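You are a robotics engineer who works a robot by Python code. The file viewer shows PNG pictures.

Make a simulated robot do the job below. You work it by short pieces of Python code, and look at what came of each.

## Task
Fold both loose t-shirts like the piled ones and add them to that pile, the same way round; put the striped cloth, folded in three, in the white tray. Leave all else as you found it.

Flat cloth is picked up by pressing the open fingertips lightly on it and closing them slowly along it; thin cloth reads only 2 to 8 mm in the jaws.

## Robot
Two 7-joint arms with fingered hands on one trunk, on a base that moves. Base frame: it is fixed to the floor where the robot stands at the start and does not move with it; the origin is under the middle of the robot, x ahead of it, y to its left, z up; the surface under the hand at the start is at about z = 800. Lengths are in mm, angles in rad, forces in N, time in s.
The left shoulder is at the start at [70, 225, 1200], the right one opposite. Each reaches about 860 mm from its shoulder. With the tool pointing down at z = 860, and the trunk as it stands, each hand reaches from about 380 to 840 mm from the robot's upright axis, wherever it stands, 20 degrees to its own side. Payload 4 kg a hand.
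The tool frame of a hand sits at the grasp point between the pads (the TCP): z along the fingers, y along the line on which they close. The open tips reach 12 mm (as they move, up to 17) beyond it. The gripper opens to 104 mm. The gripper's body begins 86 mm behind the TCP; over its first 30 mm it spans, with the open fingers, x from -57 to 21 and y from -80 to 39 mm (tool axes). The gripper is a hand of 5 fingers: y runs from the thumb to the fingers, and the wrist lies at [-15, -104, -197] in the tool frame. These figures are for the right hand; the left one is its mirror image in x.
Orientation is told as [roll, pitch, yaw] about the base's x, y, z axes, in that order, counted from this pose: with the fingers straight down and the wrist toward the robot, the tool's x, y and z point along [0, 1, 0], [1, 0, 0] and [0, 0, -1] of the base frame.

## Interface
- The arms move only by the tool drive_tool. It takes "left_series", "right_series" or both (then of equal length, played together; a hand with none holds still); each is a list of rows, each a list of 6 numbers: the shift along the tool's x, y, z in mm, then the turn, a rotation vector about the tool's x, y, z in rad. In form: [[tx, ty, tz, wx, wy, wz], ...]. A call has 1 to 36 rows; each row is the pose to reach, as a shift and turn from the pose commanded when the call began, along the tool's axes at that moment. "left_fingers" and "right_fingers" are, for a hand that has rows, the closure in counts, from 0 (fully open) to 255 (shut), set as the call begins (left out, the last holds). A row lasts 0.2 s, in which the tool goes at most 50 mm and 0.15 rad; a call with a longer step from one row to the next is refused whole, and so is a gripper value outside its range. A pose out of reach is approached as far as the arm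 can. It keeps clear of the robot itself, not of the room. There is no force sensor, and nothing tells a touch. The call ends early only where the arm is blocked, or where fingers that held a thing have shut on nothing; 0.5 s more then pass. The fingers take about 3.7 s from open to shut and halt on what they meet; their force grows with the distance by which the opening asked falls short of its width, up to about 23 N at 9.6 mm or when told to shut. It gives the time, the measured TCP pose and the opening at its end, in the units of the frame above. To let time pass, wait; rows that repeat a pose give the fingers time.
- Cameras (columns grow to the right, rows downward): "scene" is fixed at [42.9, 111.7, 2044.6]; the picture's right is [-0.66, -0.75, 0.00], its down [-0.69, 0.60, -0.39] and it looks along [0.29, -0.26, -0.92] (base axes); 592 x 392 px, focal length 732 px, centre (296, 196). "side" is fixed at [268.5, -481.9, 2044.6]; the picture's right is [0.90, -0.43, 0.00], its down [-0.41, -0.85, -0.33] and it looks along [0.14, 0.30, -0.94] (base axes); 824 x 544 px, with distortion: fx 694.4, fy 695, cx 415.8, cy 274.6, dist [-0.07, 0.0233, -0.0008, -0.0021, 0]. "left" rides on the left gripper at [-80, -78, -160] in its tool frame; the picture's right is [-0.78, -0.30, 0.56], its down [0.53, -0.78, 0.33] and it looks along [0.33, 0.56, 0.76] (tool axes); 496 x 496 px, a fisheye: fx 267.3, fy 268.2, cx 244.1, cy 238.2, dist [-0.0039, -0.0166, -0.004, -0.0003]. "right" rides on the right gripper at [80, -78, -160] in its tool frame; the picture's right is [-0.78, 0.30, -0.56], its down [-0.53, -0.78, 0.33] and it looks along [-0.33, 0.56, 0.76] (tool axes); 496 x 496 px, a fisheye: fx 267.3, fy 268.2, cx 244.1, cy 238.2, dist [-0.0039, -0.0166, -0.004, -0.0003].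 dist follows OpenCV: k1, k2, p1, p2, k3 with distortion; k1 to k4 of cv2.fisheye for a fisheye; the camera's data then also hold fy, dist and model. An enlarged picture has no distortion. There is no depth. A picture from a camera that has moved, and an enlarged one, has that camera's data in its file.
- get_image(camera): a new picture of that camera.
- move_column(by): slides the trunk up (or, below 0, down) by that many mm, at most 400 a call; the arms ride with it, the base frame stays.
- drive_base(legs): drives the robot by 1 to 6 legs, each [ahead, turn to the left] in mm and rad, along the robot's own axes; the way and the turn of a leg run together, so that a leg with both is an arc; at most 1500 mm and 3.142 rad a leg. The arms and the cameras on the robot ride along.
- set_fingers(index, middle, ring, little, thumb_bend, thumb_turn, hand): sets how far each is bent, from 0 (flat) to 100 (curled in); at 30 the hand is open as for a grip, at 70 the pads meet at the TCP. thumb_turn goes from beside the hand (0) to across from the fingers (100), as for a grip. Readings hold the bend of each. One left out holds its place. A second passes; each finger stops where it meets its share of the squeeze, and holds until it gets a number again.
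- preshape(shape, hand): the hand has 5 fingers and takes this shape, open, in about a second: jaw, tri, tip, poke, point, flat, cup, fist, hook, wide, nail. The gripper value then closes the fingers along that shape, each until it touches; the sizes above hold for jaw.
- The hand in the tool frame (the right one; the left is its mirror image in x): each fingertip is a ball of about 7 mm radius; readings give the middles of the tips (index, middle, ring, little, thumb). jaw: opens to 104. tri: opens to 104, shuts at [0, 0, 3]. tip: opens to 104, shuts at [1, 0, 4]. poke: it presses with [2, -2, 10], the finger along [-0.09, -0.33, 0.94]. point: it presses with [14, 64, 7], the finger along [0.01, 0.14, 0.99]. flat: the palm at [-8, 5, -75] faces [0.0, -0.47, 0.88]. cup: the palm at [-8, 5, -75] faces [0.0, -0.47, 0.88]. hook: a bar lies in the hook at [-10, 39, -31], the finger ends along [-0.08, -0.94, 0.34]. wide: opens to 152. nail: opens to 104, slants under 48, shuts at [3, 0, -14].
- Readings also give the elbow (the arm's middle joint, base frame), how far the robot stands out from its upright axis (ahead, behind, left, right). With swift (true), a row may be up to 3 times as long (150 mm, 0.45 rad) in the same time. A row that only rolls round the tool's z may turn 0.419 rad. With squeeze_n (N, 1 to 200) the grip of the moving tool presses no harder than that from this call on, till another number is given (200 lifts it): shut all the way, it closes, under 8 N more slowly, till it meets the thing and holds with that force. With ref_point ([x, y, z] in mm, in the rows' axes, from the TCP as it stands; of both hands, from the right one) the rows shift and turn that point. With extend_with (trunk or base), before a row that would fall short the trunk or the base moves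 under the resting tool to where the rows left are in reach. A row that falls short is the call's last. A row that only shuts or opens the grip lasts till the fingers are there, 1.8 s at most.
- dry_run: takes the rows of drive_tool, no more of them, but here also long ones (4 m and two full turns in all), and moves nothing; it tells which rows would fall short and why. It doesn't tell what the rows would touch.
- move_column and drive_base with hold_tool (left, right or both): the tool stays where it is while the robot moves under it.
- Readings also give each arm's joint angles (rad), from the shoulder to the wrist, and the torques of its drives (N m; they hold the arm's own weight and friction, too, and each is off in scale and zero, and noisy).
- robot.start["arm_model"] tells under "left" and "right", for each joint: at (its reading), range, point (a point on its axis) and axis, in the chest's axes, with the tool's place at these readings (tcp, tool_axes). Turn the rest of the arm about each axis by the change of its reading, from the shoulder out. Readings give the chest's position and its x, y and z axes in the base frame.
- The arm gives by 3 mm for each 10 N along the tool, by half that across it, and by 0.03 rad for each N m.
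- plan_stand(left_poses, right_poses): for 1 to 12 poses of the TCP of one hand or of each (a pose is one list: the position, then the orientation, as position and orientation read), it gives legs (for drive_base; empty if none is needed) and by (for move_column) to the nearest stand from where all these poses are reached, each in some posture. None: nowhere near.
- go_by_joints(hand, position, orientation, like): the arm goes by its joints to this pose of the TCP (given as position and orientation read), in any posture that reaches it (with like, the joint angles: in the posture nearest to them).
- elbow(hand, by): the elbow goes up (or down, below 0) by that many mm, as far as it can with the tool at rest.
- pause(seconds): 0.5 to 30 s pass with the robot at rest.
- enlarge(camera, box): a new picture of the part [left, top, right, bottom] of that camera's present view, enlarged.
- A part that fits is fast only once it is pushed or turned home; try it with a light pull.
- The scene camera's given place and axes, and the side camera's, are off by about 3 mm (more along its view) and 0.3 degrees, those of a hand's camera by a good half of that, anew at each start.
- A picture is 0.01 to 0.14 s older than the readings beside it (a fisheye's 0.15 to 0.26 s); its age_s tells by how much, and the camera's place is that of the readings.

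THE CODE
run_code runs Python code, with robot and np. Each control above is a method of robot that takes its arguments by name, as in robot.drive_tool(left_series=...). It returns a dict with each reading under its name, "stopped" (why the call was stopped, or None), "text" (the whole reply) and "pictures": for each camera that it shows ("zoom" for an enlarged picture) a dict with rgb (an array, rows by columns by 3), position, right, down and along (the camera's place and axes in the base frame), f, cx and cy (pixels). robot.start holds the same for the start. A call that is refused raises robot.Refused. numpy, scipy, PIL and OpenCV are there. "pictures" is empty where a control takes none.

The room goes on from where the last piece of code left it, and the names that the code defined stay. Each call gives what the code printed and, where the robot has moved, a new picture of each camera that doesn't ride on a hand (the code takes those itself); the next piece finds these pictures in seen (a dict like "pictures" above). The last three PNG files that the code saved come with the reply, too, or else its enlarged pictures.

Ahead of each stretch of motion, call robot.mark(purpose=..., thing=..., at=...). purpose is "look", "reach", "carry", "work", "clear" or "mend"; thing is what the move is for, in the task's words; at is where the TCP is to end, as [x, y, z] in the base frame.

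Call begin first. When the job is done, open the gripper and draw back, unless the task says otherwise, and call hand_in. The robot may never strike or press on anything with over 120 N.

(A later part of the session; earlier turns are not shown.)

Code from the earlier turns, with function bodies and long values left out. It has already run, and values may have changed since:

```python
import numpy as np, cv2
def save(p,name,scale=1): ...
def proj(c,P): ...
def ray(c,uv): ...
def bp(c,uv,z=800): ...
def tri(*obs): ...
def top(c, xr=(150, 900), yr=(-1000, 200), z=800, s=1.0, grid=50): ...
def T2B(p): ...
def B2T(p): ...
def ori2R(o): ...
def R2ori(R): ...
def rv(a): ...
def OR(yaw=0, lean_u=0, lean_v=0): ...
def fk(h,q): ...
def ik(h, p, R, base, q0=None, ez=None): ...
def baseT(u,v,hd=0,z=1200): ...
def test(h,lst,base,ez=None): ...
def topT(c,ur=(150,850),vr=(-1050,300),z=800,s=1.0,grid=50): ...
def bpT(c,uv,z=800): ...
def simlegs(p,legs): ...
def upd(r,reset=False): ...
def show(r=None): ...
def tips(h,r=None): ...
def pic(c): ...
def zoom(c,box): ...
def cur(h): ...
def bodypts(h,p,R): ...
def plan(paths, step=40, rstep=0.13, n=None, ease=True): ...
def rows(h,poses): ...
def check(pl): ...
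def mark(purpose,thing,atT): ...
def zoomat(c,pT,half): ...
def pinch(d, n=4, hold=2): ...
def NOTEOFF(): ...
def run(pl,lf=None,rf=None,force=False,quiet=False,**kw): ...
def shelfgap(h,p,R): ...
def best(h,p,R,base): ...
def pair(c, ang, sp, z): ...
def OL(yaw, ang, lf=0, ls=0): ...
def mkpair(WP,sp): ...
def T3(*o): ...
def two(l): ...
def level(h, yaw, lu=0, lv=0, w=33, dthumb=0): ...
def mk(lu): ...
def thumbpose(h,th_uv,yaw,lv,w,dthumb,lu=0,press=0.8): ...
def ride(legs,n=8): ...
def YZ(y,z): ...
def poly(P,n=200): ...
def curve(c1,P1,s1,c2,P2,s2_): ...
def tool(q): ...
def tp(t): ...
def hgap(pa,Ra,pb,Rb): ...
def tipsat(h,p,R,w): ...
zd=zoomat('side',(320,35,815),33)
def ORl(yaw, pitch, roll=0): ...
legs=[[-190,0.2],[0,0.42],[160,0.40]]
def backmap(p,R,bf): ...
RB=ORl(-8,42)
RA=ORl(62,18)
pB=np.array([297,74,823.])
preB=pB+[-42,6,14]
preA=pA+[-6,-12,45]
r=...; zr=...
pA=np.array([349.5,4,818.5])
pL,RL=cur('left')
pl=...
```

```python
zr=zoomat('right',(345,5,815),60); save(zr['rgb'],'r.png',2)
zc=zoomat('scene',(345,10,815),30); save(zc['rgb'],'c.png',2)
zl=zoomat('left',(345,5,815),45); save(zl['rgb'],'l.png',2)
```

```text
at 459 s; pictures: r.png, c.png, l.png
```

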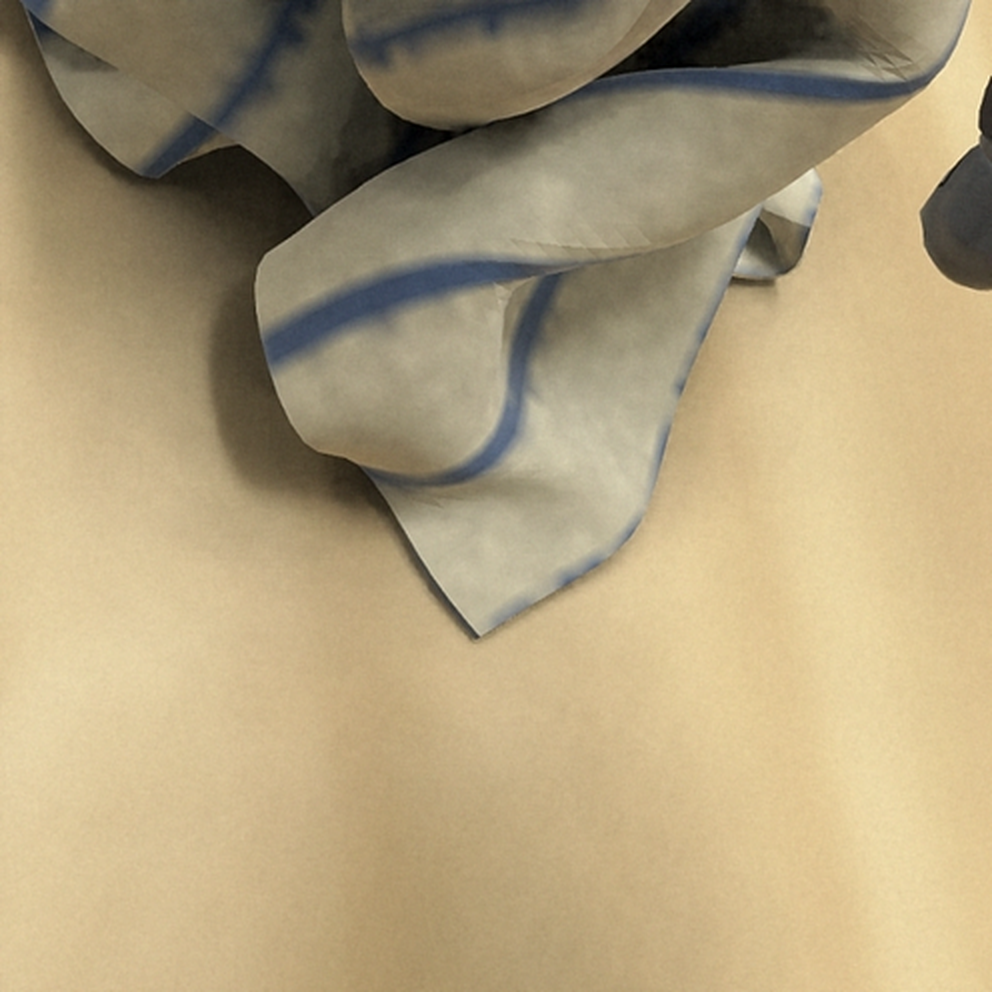

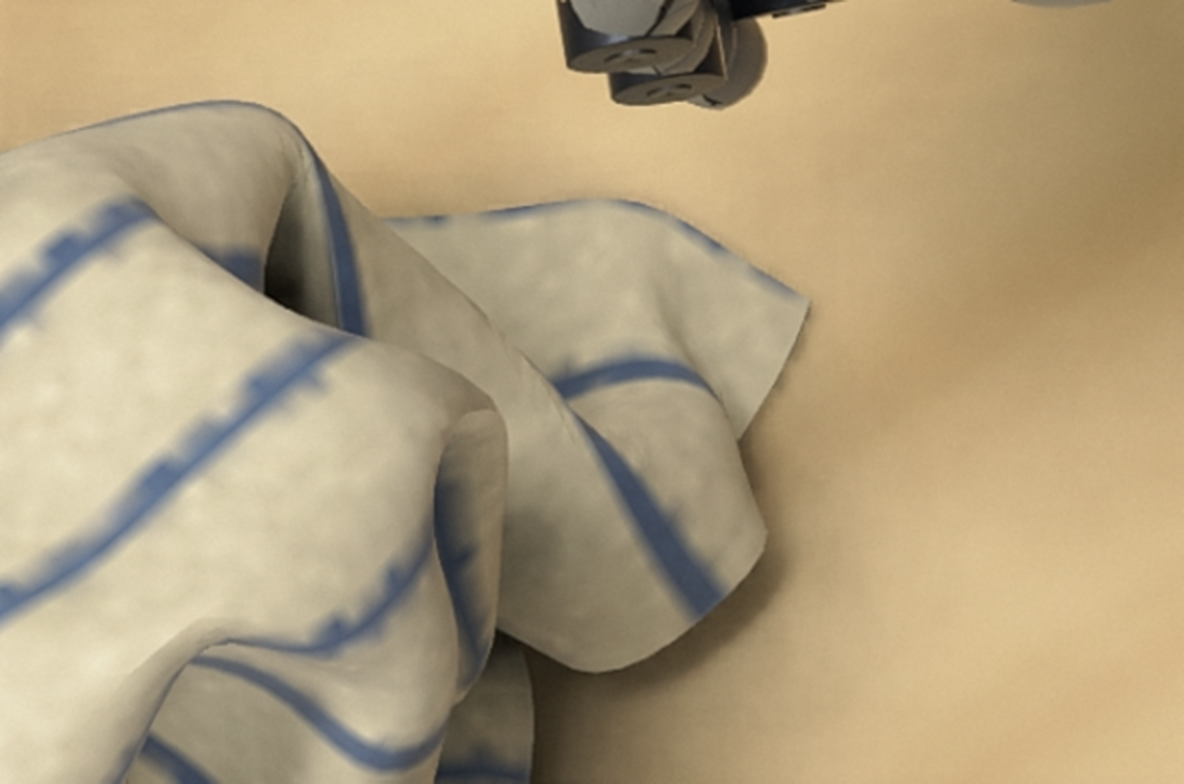

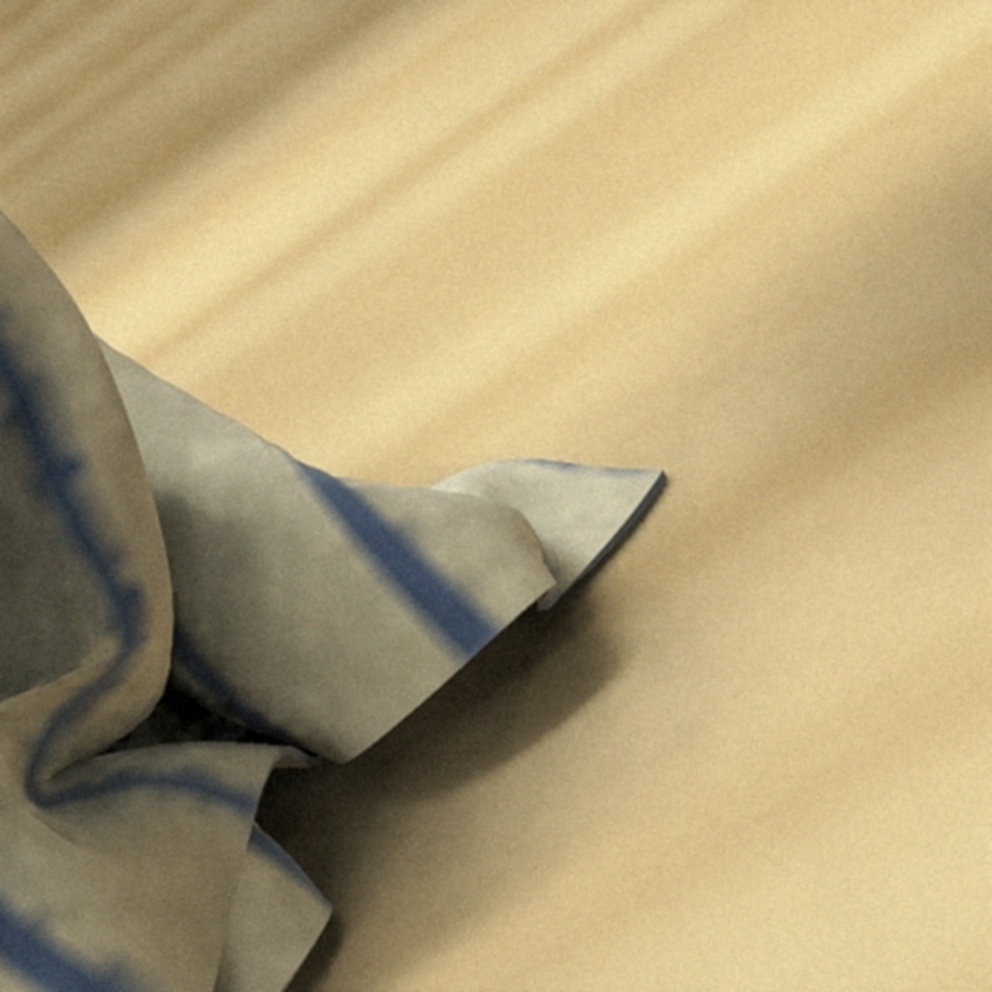

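```python
for nm,a,b,c in[('A',(479,636),(663,472),(808,302)),('stripe2 end',(270,355),(478,648),(715,607)),('fold tip',(258,265),(343,762),(597,672)),('fold r',(312,450),(556,583),(765,540)),('edge bend',(635,530),(530,460),(660,210)),('stripe1 top',(510,430),None,(640,368))]:
    if b: print(nm,'r+l',T3((zr,a,2),(zl,b,2)),end=' ')
    print(nm,'r+c',T3((zr,a,2),(zc,c,2)))
save(topT(zr,(280,420),(-50,90),806,6,10),'t.png',1)
```

```text
A r+l (array([334.3, -16.6, 804.7]), [1.8, 1.8]) A r+c (array([338.8, -18.8, 800.8]), [3.9, 3.9])
stripe2 end r+l (array([306.6,  18. , 815.4]), [2.0, 2.0]) stripe2 end r+c (array([308.7,  15. , 815.9]), [3.6, 3.6])
fold tip r+l (array([309.7,  35.9, 809.7]), [3.8, 3.8]) fold tip r+c (array([311.9,  31.9, 808.6]), [4.1, 4.1])
fold r r+l (array([311.4,   5.9, 813.8]), [2.0, 2.0]) fold r r+c (array([313.9,   4.2, 811.5]), [2.9, 2.9])
edge bend r+l (array([357.1,  -7.4, 806. ]), [0.8, 0.8]) edge bend r+c (array([359.5,  -9.3, 808.1]), [3.5, 3.5])
stripe1 top r+c (array([342. ,   5.2, 811.2]), [3.9, 3.9])
at 459 s; pictures: t.png
```

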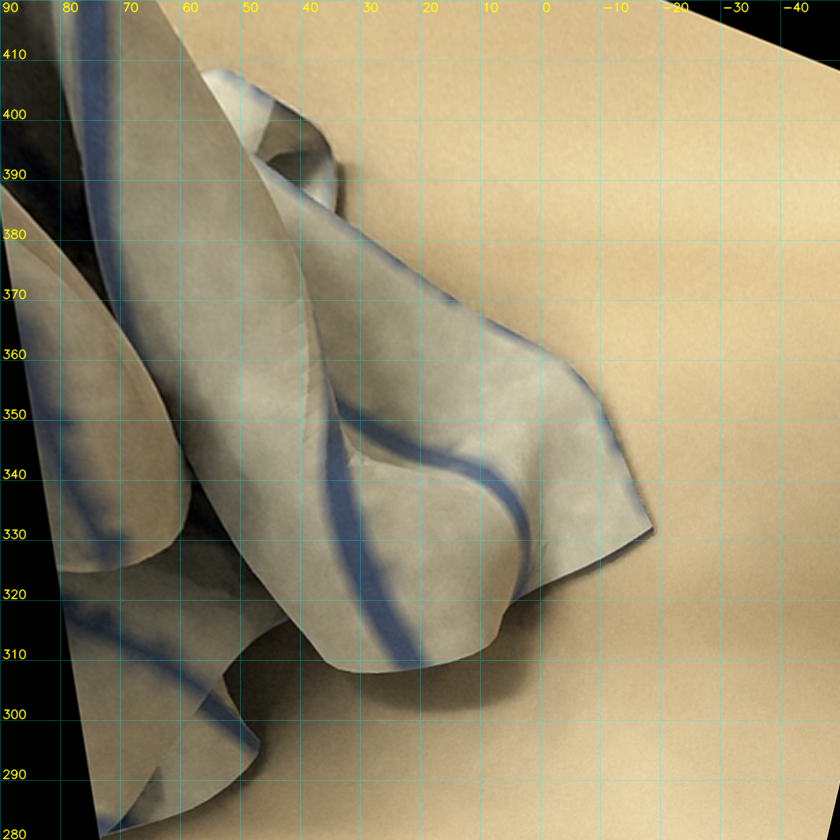

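```python
RA=ORl(54,0)
pA=np.array([350,8.5,810.0])
mark('mend','striped cloth',pA)
pl=plan({'right':[(pA+[0,-4,45],ORl(55,4)),(pA+[0,0,14],RA),(pA,RA)]},step=14)
check(pl)
run(pl,rf=188); print(np.round(tips('right'),1))
save(zoomat('left',(345,5,815),60)['rgb'],'l.png',2); save(zoomat('right',(345,5,815),60)['rgb'],'r.png',2)
```

```text
right 9 rows; shelf gap 214
every row is in reach
t 461.2 stopped None base [ -39. -277.] 0.498 chest z 1200.3
left [234.1 104.1 897.4] dev [-0.9 -0.9  0.4] w 25.5 el [-206.  255. 1151.] q [ 0.68  1.44 -1.51  2.18 -1.65 -0.43  2.66]
right [349.1   8.6 812.8] dev [-0.9  0.1  2.8] w 27.0 el [ 352. -388.  962.] q [ 0.73  0.23 -1.22  1.75  0.29 -1.33  0.85]
[[ 3.614e+02  2.600e+01  8.090e+02]
 [ 3.534e+02  3.000e-01  8.601e+02]
 [ 3.660e+02 -1.190e+01  8.675e+02]
 [ 3.737e+02 -1.970e+01  8.737e+02]
 [ 3.363e+02 -8.700e+00  8.097e+02]]
at 461 s; pictures: scene, side, l.png, r.png
```

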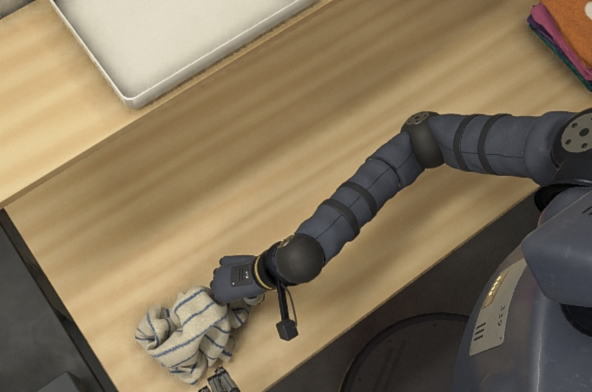

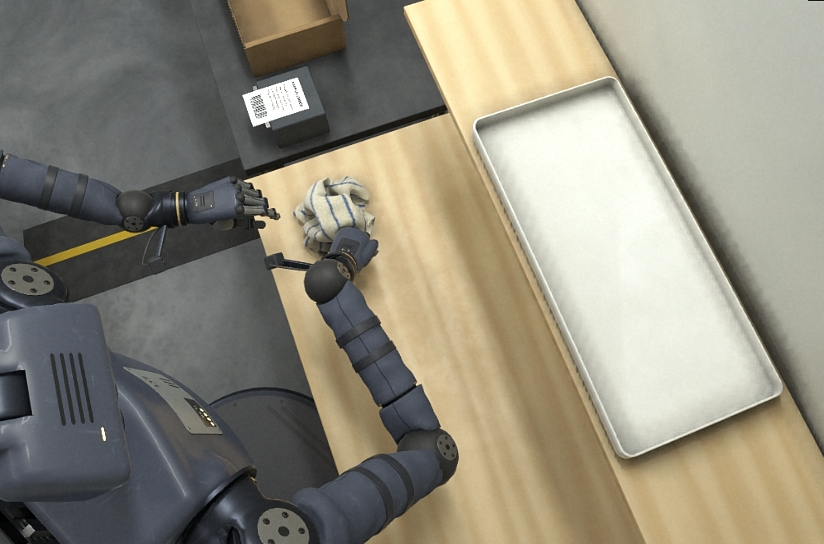

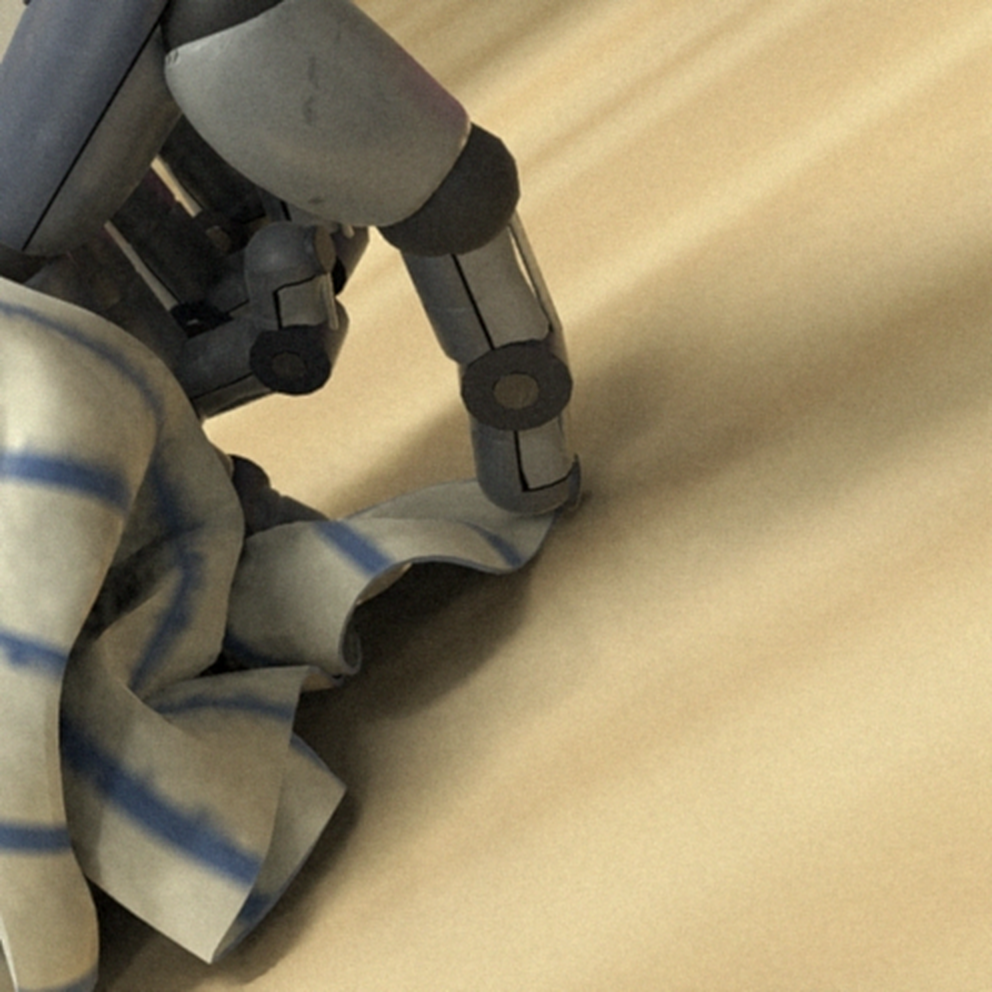

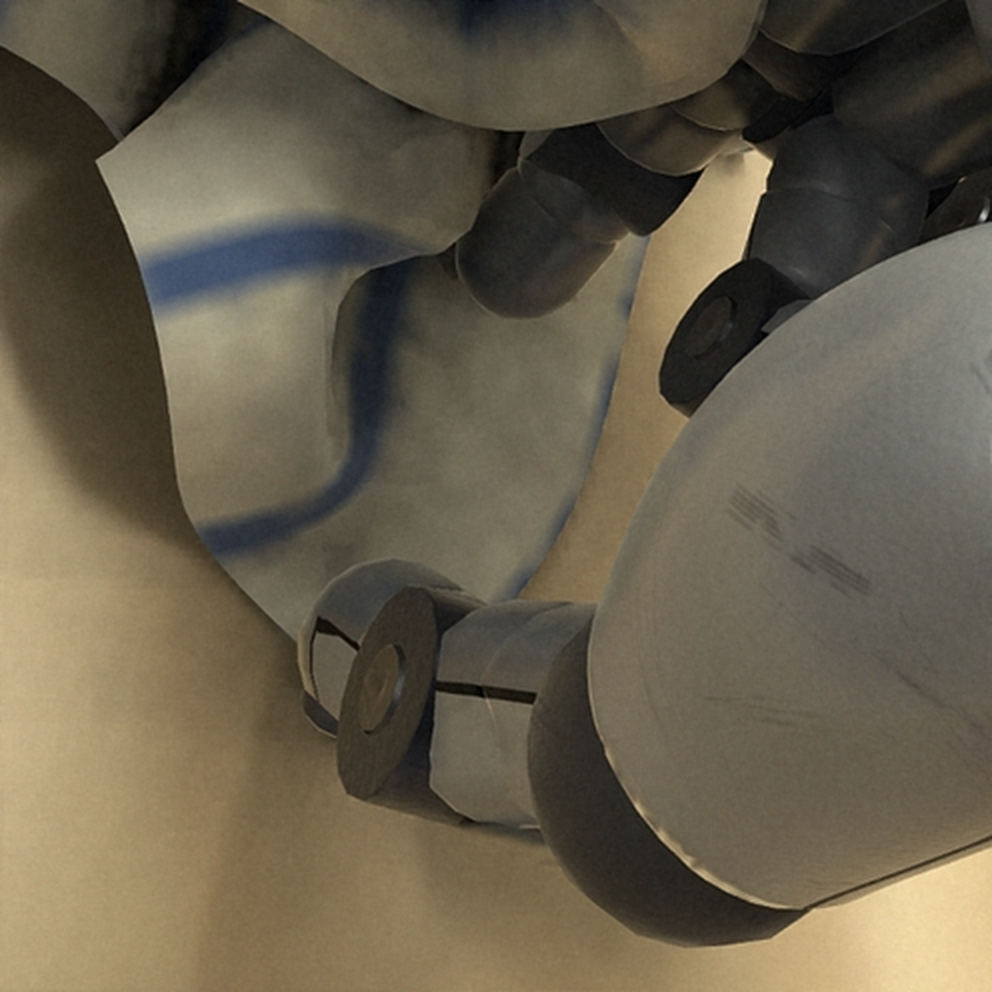

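```python
pinch({'right':(0,0,1.5)},n=5,hold=2)
save(zoomat('left',(345,5,815),60)['rgb'],'l0.png',1.5)
mark('work','striped cloth',(370,-110,1330))
pl=plan({'right':[((350,6,830),RA),((350,0,860),ORl(55,6))]},step=14)
run(pl)
save(zoomat('left',(345,5,845),70)['rgb'],'l.png',2)
```

```text
t 464.4 stopped None base [ -39. -277.] 0.498 chest z 1200.2
left [234.  104.1 897.5] dev [-1.  -0.9  0.5] w 25.5 el [-206.  255. 1151.] q [ 0.68  1.44 -1.51  2.18 -1.65 -0.43  2.66]
right [349.1   8.5 813.5] dev [-0.9 -0.   2. ] w 0.0 el [ 352. -388.  963.] q [ 0.73  0.23 -1.22  1.76  0.29 -1.34  0.85]
t 466.1 stopped None base [ -39. -277.] 0.498 chest z 1200.0
left [234.1 104.2 897.4] dev [-0.9 -0.8  0.4] w 25.5 el [-206.  255. 1151.] q [ 0.68  1.44 -1.51  2.18 -1.65 -0.43  2.66]
right [349.2  -1.1 860.8] dev [-0.8 -1.1  0.8] w 0.0 el [ 364. -403.  970.] q [ 0.75  0.29 -1.21  1.92  0.26 -1.38  0.88]
at 466 s; pictures: scene, side, l0.png, l.png
```

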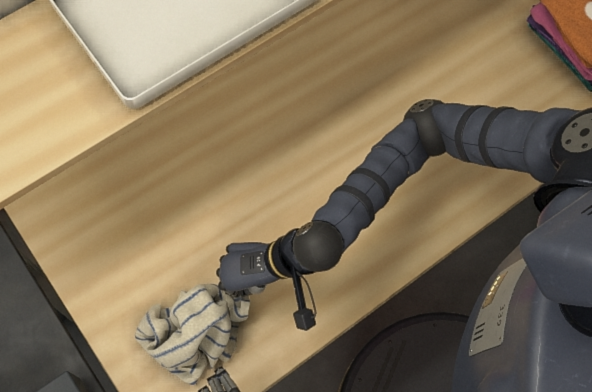

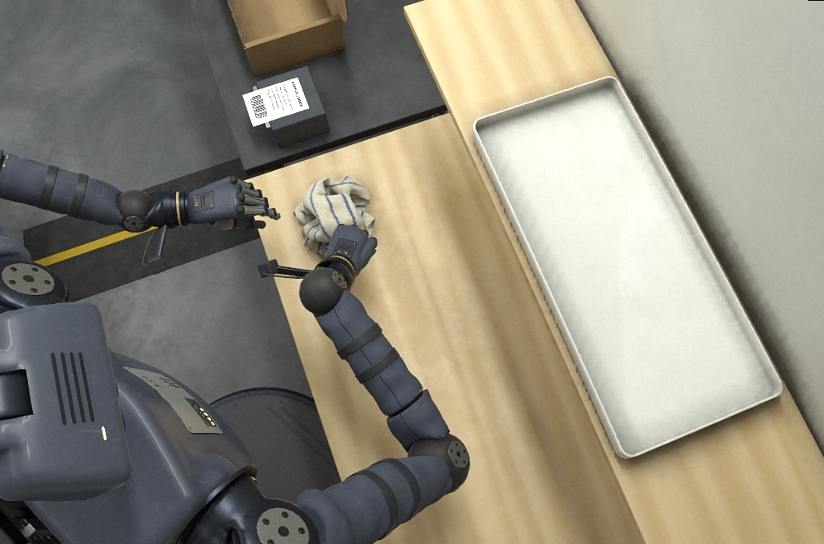

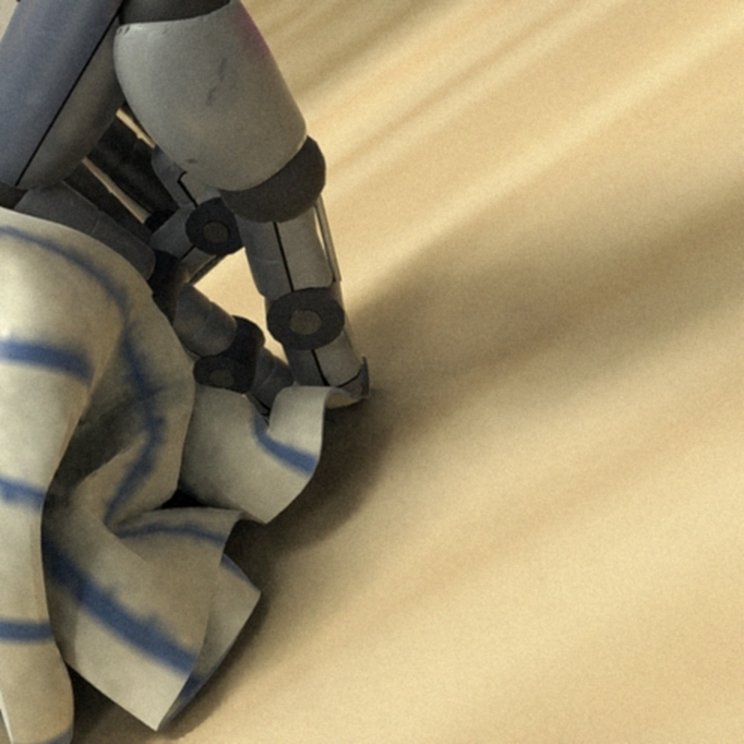

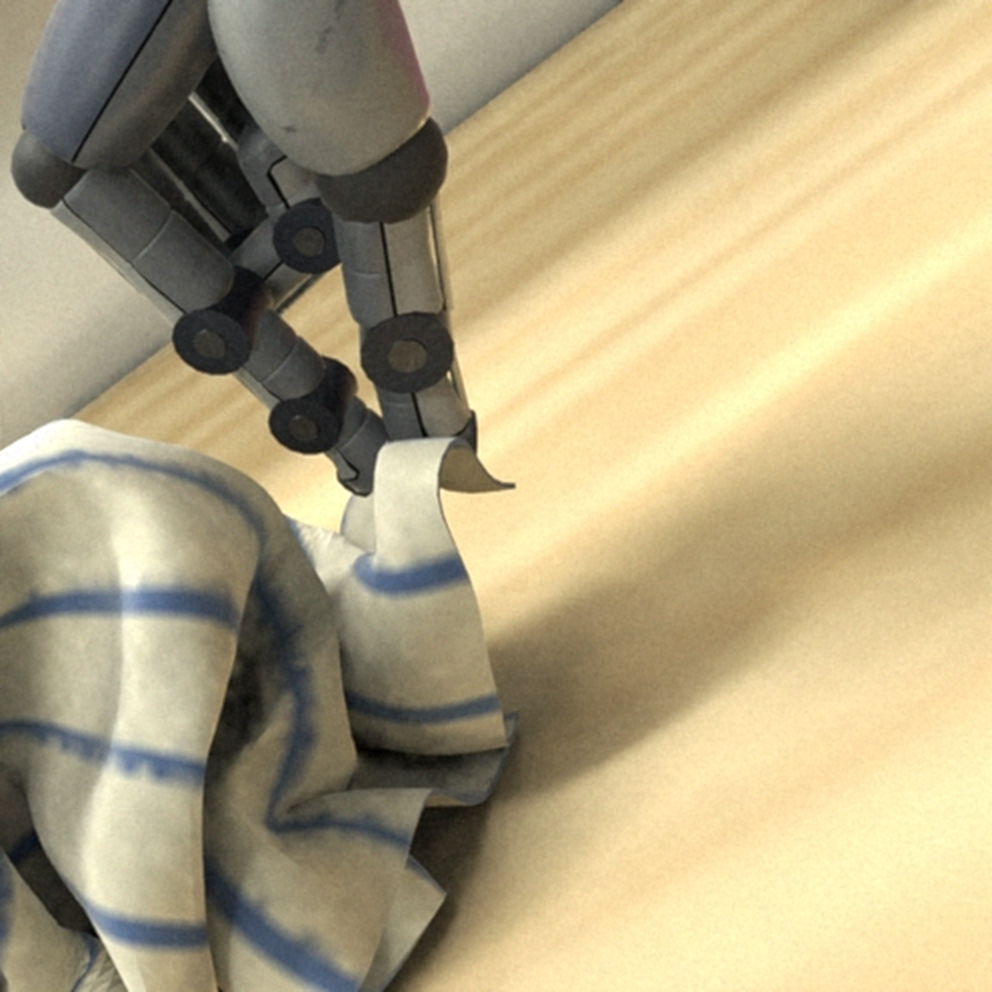

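```python
pl=plan({'right':[((352,-5,1000),ORl(54,18)),((358,-40,1170),ORl(52,36)),((365,-80,1330),ORl(50,52))],
         'left':[((228,125,930),ORl(-18,44)),((222,140,970),ORl(-26,48)),((220,150,1010),ORl(-35,52))]},step=36)
if check(pl):
    run(pl); r=robot.pause(seconds=1.5); upd(r)
    save(pic('left')['rgb'],'l.png',2); save(pic('right')['rgb'],'r.png',2)
```

```text
right 15 rows; shelf gap 152
left 15 rows; shelf gap 313
hand gap 113
left hand would fall short: row 4, 5, 6, 7, 8, 9, 10, 11, 12, 13, 14, 15 (row 4: joint 7 at its end (1 is at the shoulder); short by 8.0 mm and 0.017 rad; another posture of the arm reaches the last pose; with extend_with the robot looks for a place from which the rows are in reach)
at 466 s; pictures: scene, side
```

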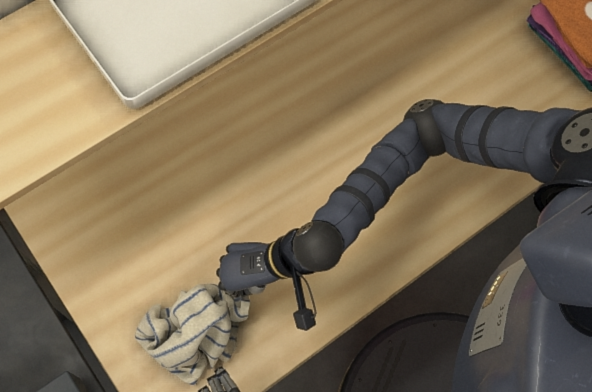

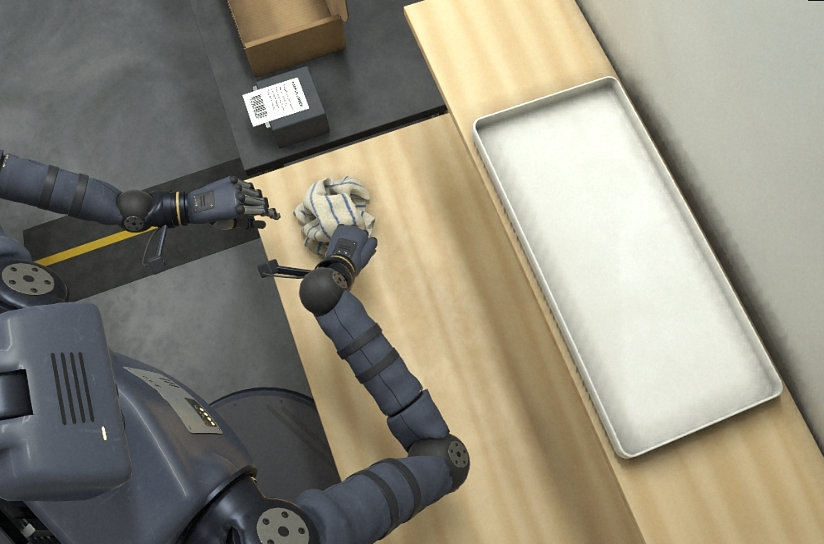

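```python
pl=plan({'right':[((352,-5,1000),ORl(54,18)),((358,-40,1170),ORl(52,36)),((365,-80,1330),ORl(50,52))],
         'left':[((232,120,930),ORl(-8,30)),((232,135,965),ORl(-8,24)),((235,145,1000),ORl(-10,24))]},step=36)
if check(pl):
    run(pl); r=robot.pause(seconds=1.5); upd(r)
    save(pic('left')['rgb'],'l.png',2); save(pic('right')['rgb'],'r.png',2)
```

```text
right 15 rows; shelf gap 152
left 15 rows; shelf gap 276
hand gap 110
every row is in reach
t 469.7 stopped None base [ -39. -277.] 0.498 chest z 1200.1
left [ 234.1  144.7 1000.1] dev [-0.9 -0.3  0.1] w 25.5 el [-235.  245. 1200.] q [ 1.12  1.6  -1.37  2.34  1.17 -0.33  0.26]
right [ 363.6  -81.3 1330.6] dev [-1.4 -1.3  0.6] w 0.0 el [ 445. -350. 1162.] q [ 1.4   0.25 -0.64  2.4   0.4  -1.86  0.85]
at 472 s; pictures: scene, side, l.png, r.png
```

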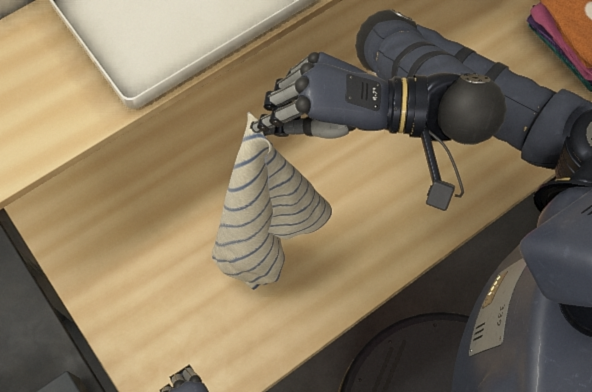

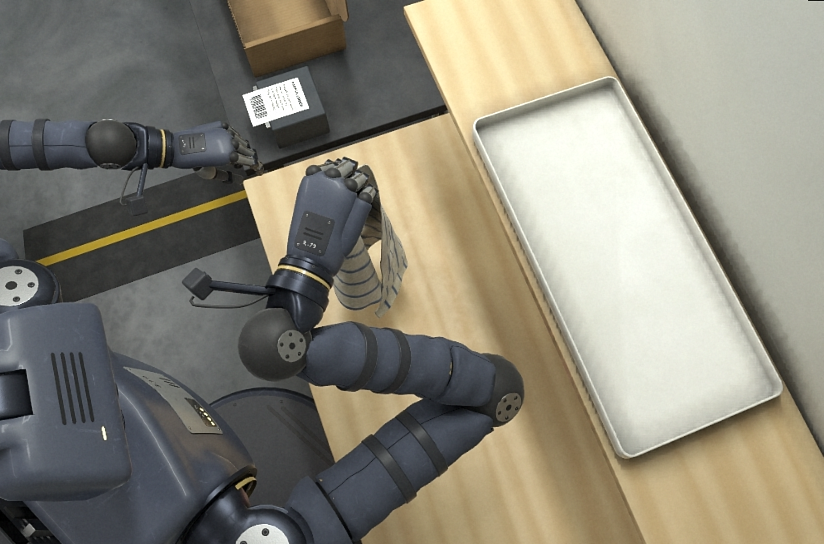

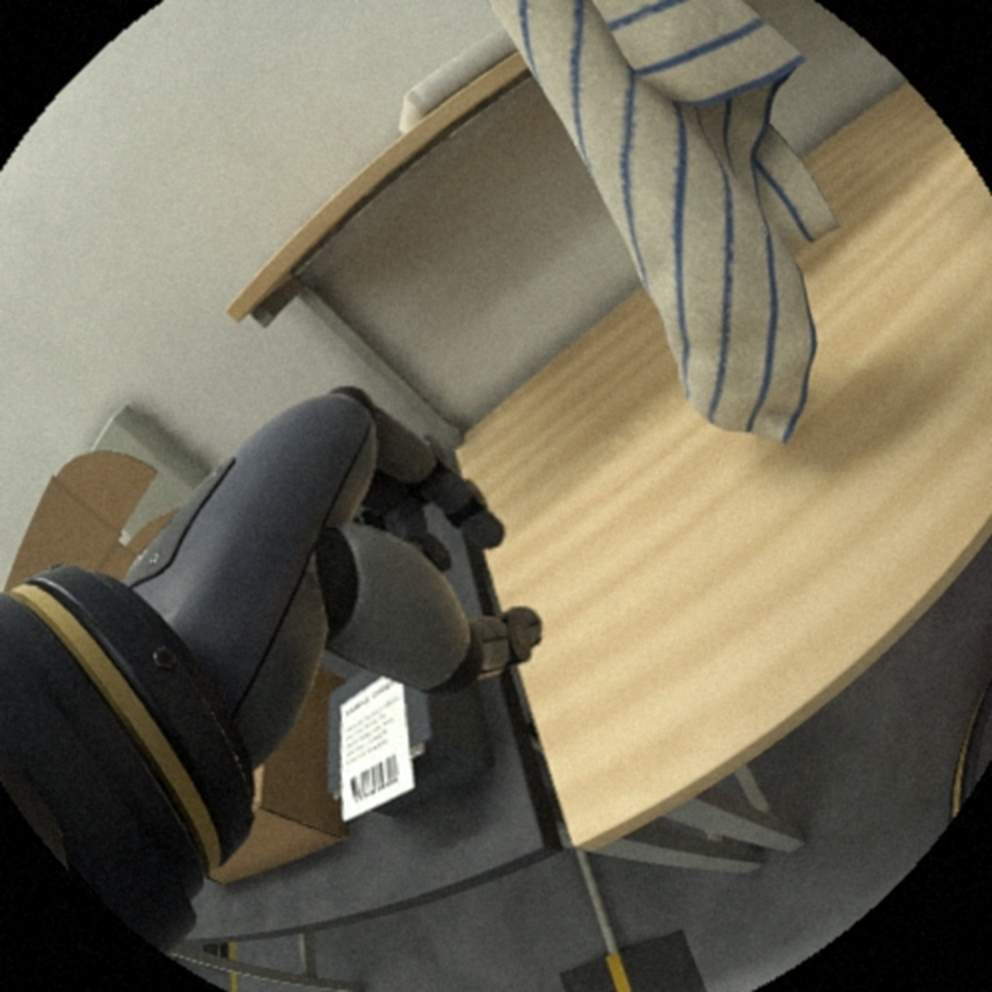

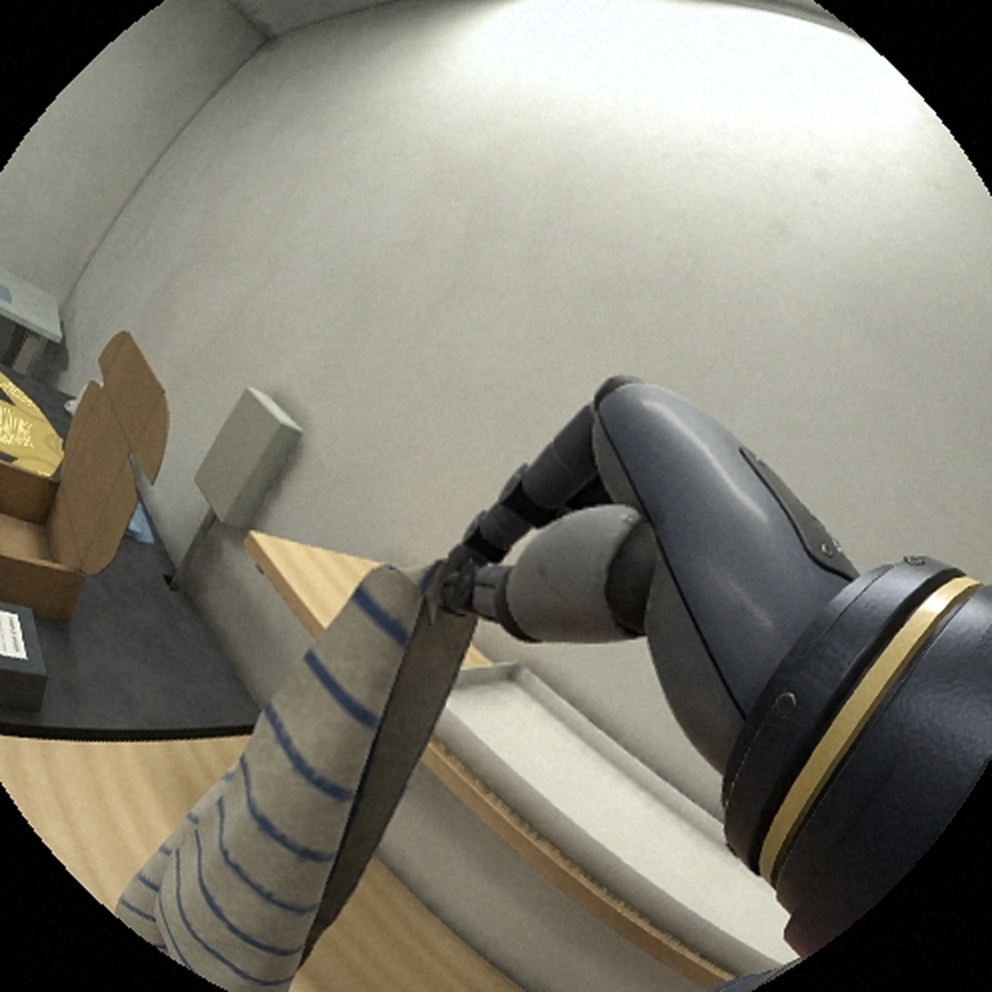

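```python
zc=zoom('scene',[130,100,430,300]); save(zc['rgb'],'c.png',2)
zd=zoom('side',[260,160,500,330]); save(zd['rgb'],'d.png',1.5)
zl=zoom('left',[260,0,470,230]); save(zl['rgb'],'l.png',2)
```

```text
at 476 s; pictures: c.png, d.png, l.png
```

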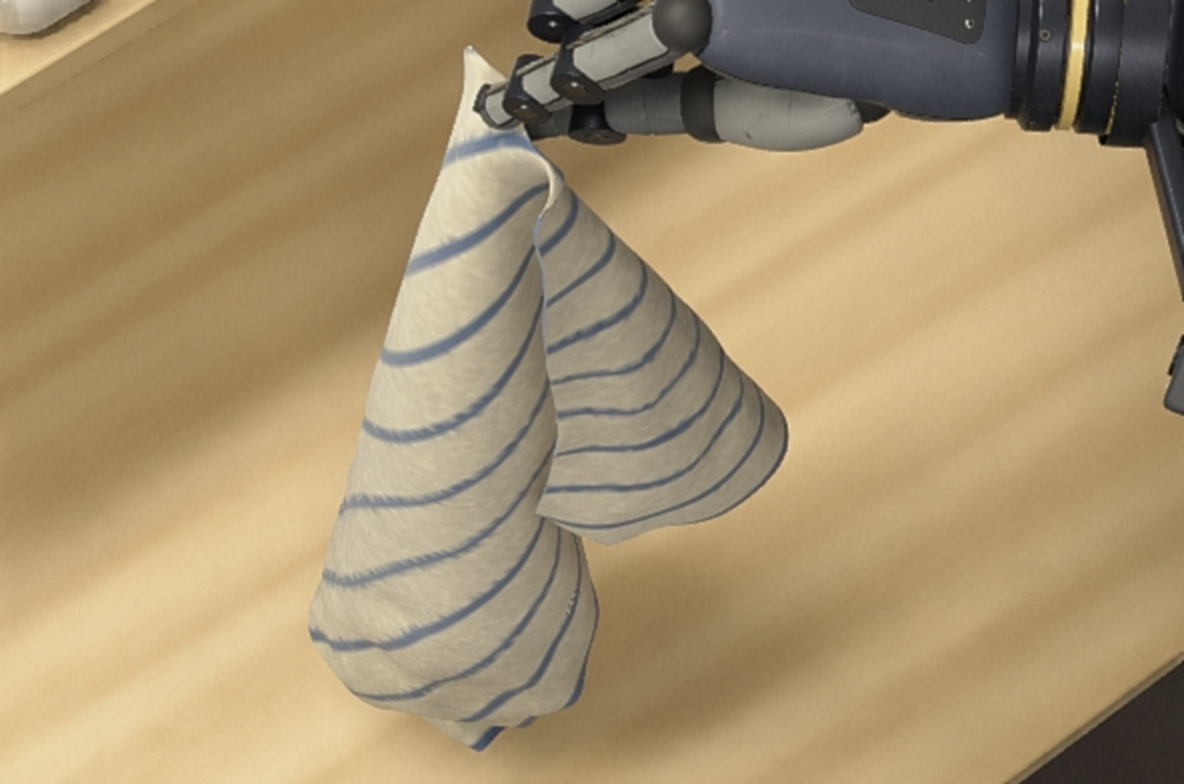

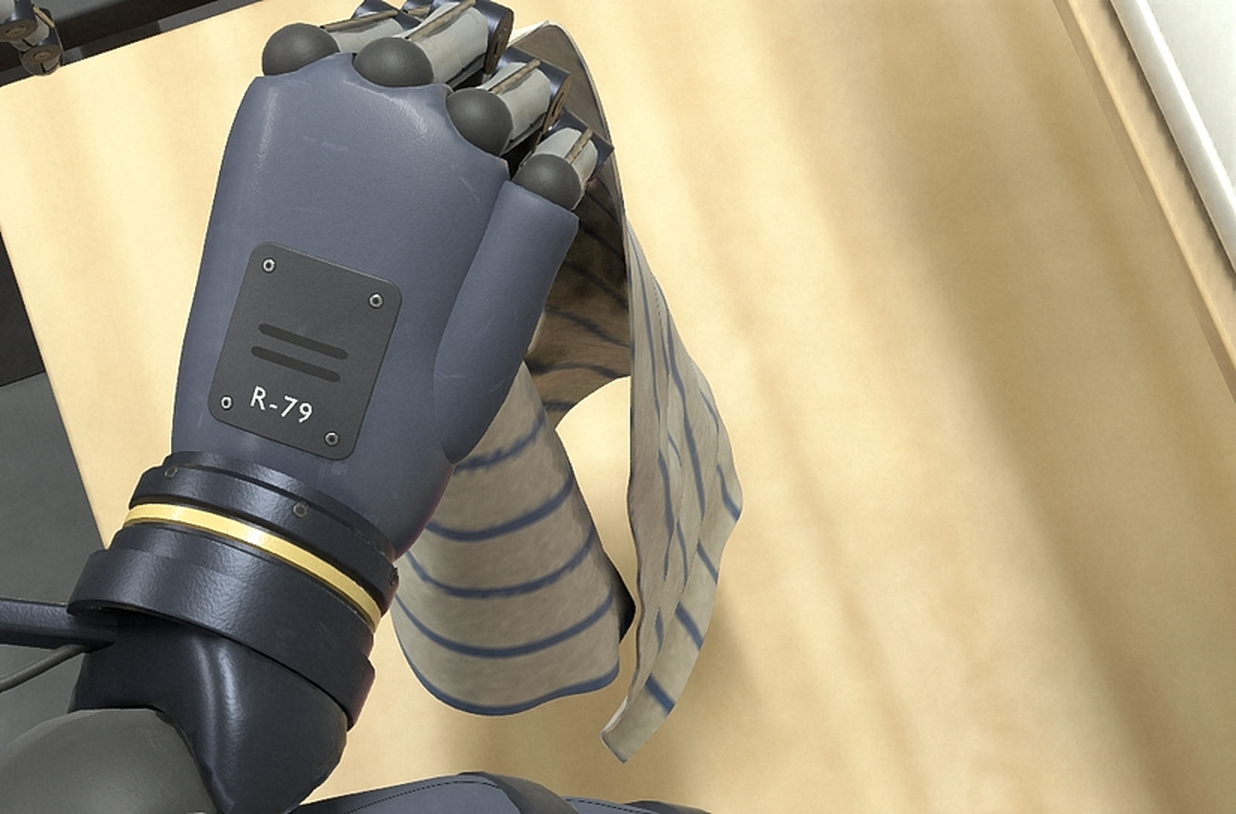

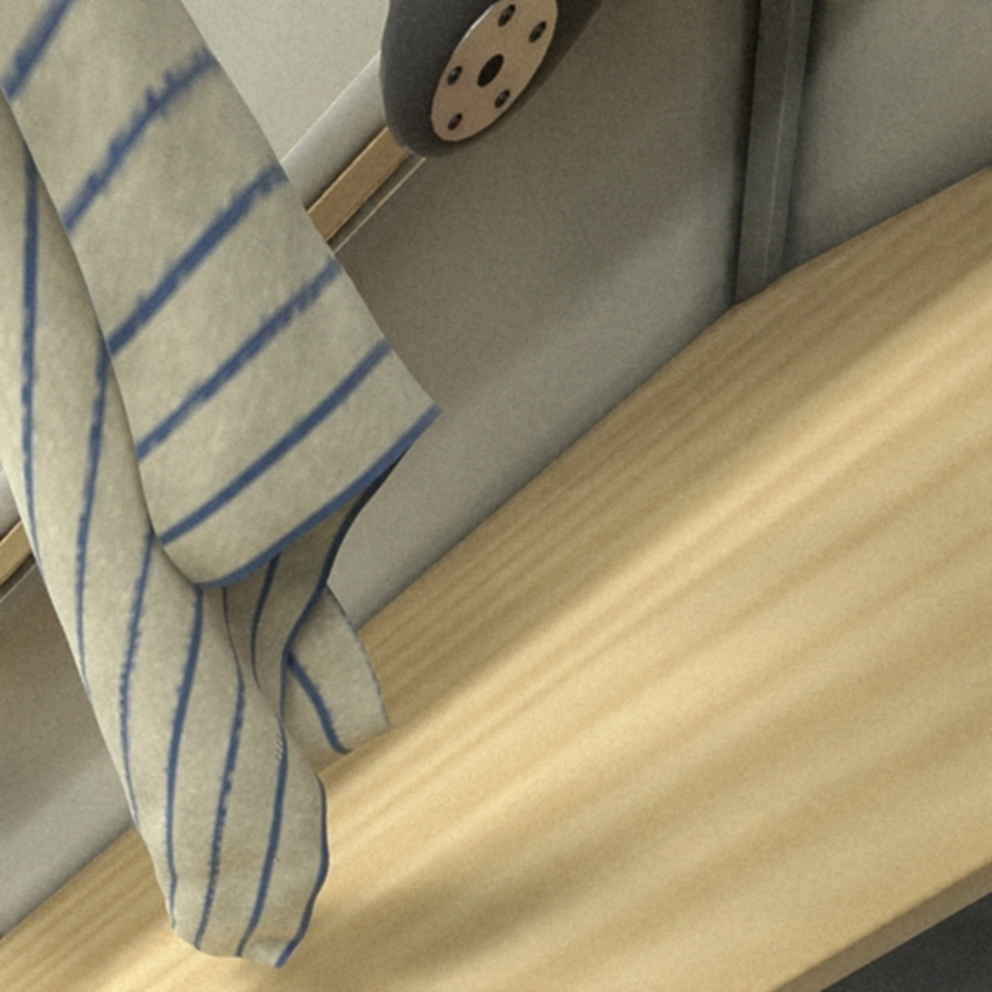

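```python
Ac=cur('right')[0]
for nm,x in[('C',T3((zc,(610,543),2),(zl,(200,585),2))),('C-1',T3((zc,(540,516),2),(zl,(162,542),2))),('fold',T3((zc,(787,440),2),(zl,(440,410),2))),('D',T3((zd,(625,762),1.5),(zl,(388,725),2))),('D-1',T3((zd,(668,706),1.5),(zl,(343,752),2))),('E',T3((zc,(480,750),2),(zl,(280,965),2)))]:
    print(nm,x,np.round(np.linalg.norm(x[0]-Ac)))
zc2=zoom('scene',[130,100,430,300]); save(zc2['rgb'],'c.png',2)
zl2=zoom('left',[260,0,470,230]); save(zl2['rgb'],'l.png',2)
```

```text
C (array([ 328.5,  -68.1, 1073.4]), [10.8, 10.8]) 259.0
C-1 (array([ 340.2,  -57.3, 1095.6]), [2.1, 2.1]) 237.0
fold (array([ 321.5, -155.7, 1061. ]), [1.0, 1.0]) 283.0
D (array([ 365.4, -148.4,  933.7]), [3.0, 3.0]) 402.0
D-1 (array([ 385.8, -133.6,  926.9]), [1.8, 1.8]) 407.0
E (array([346.3, -22. , 850. ]), [0.4, 0.4]) 484.0
at 479 s; pictures: c.png, l.png
```

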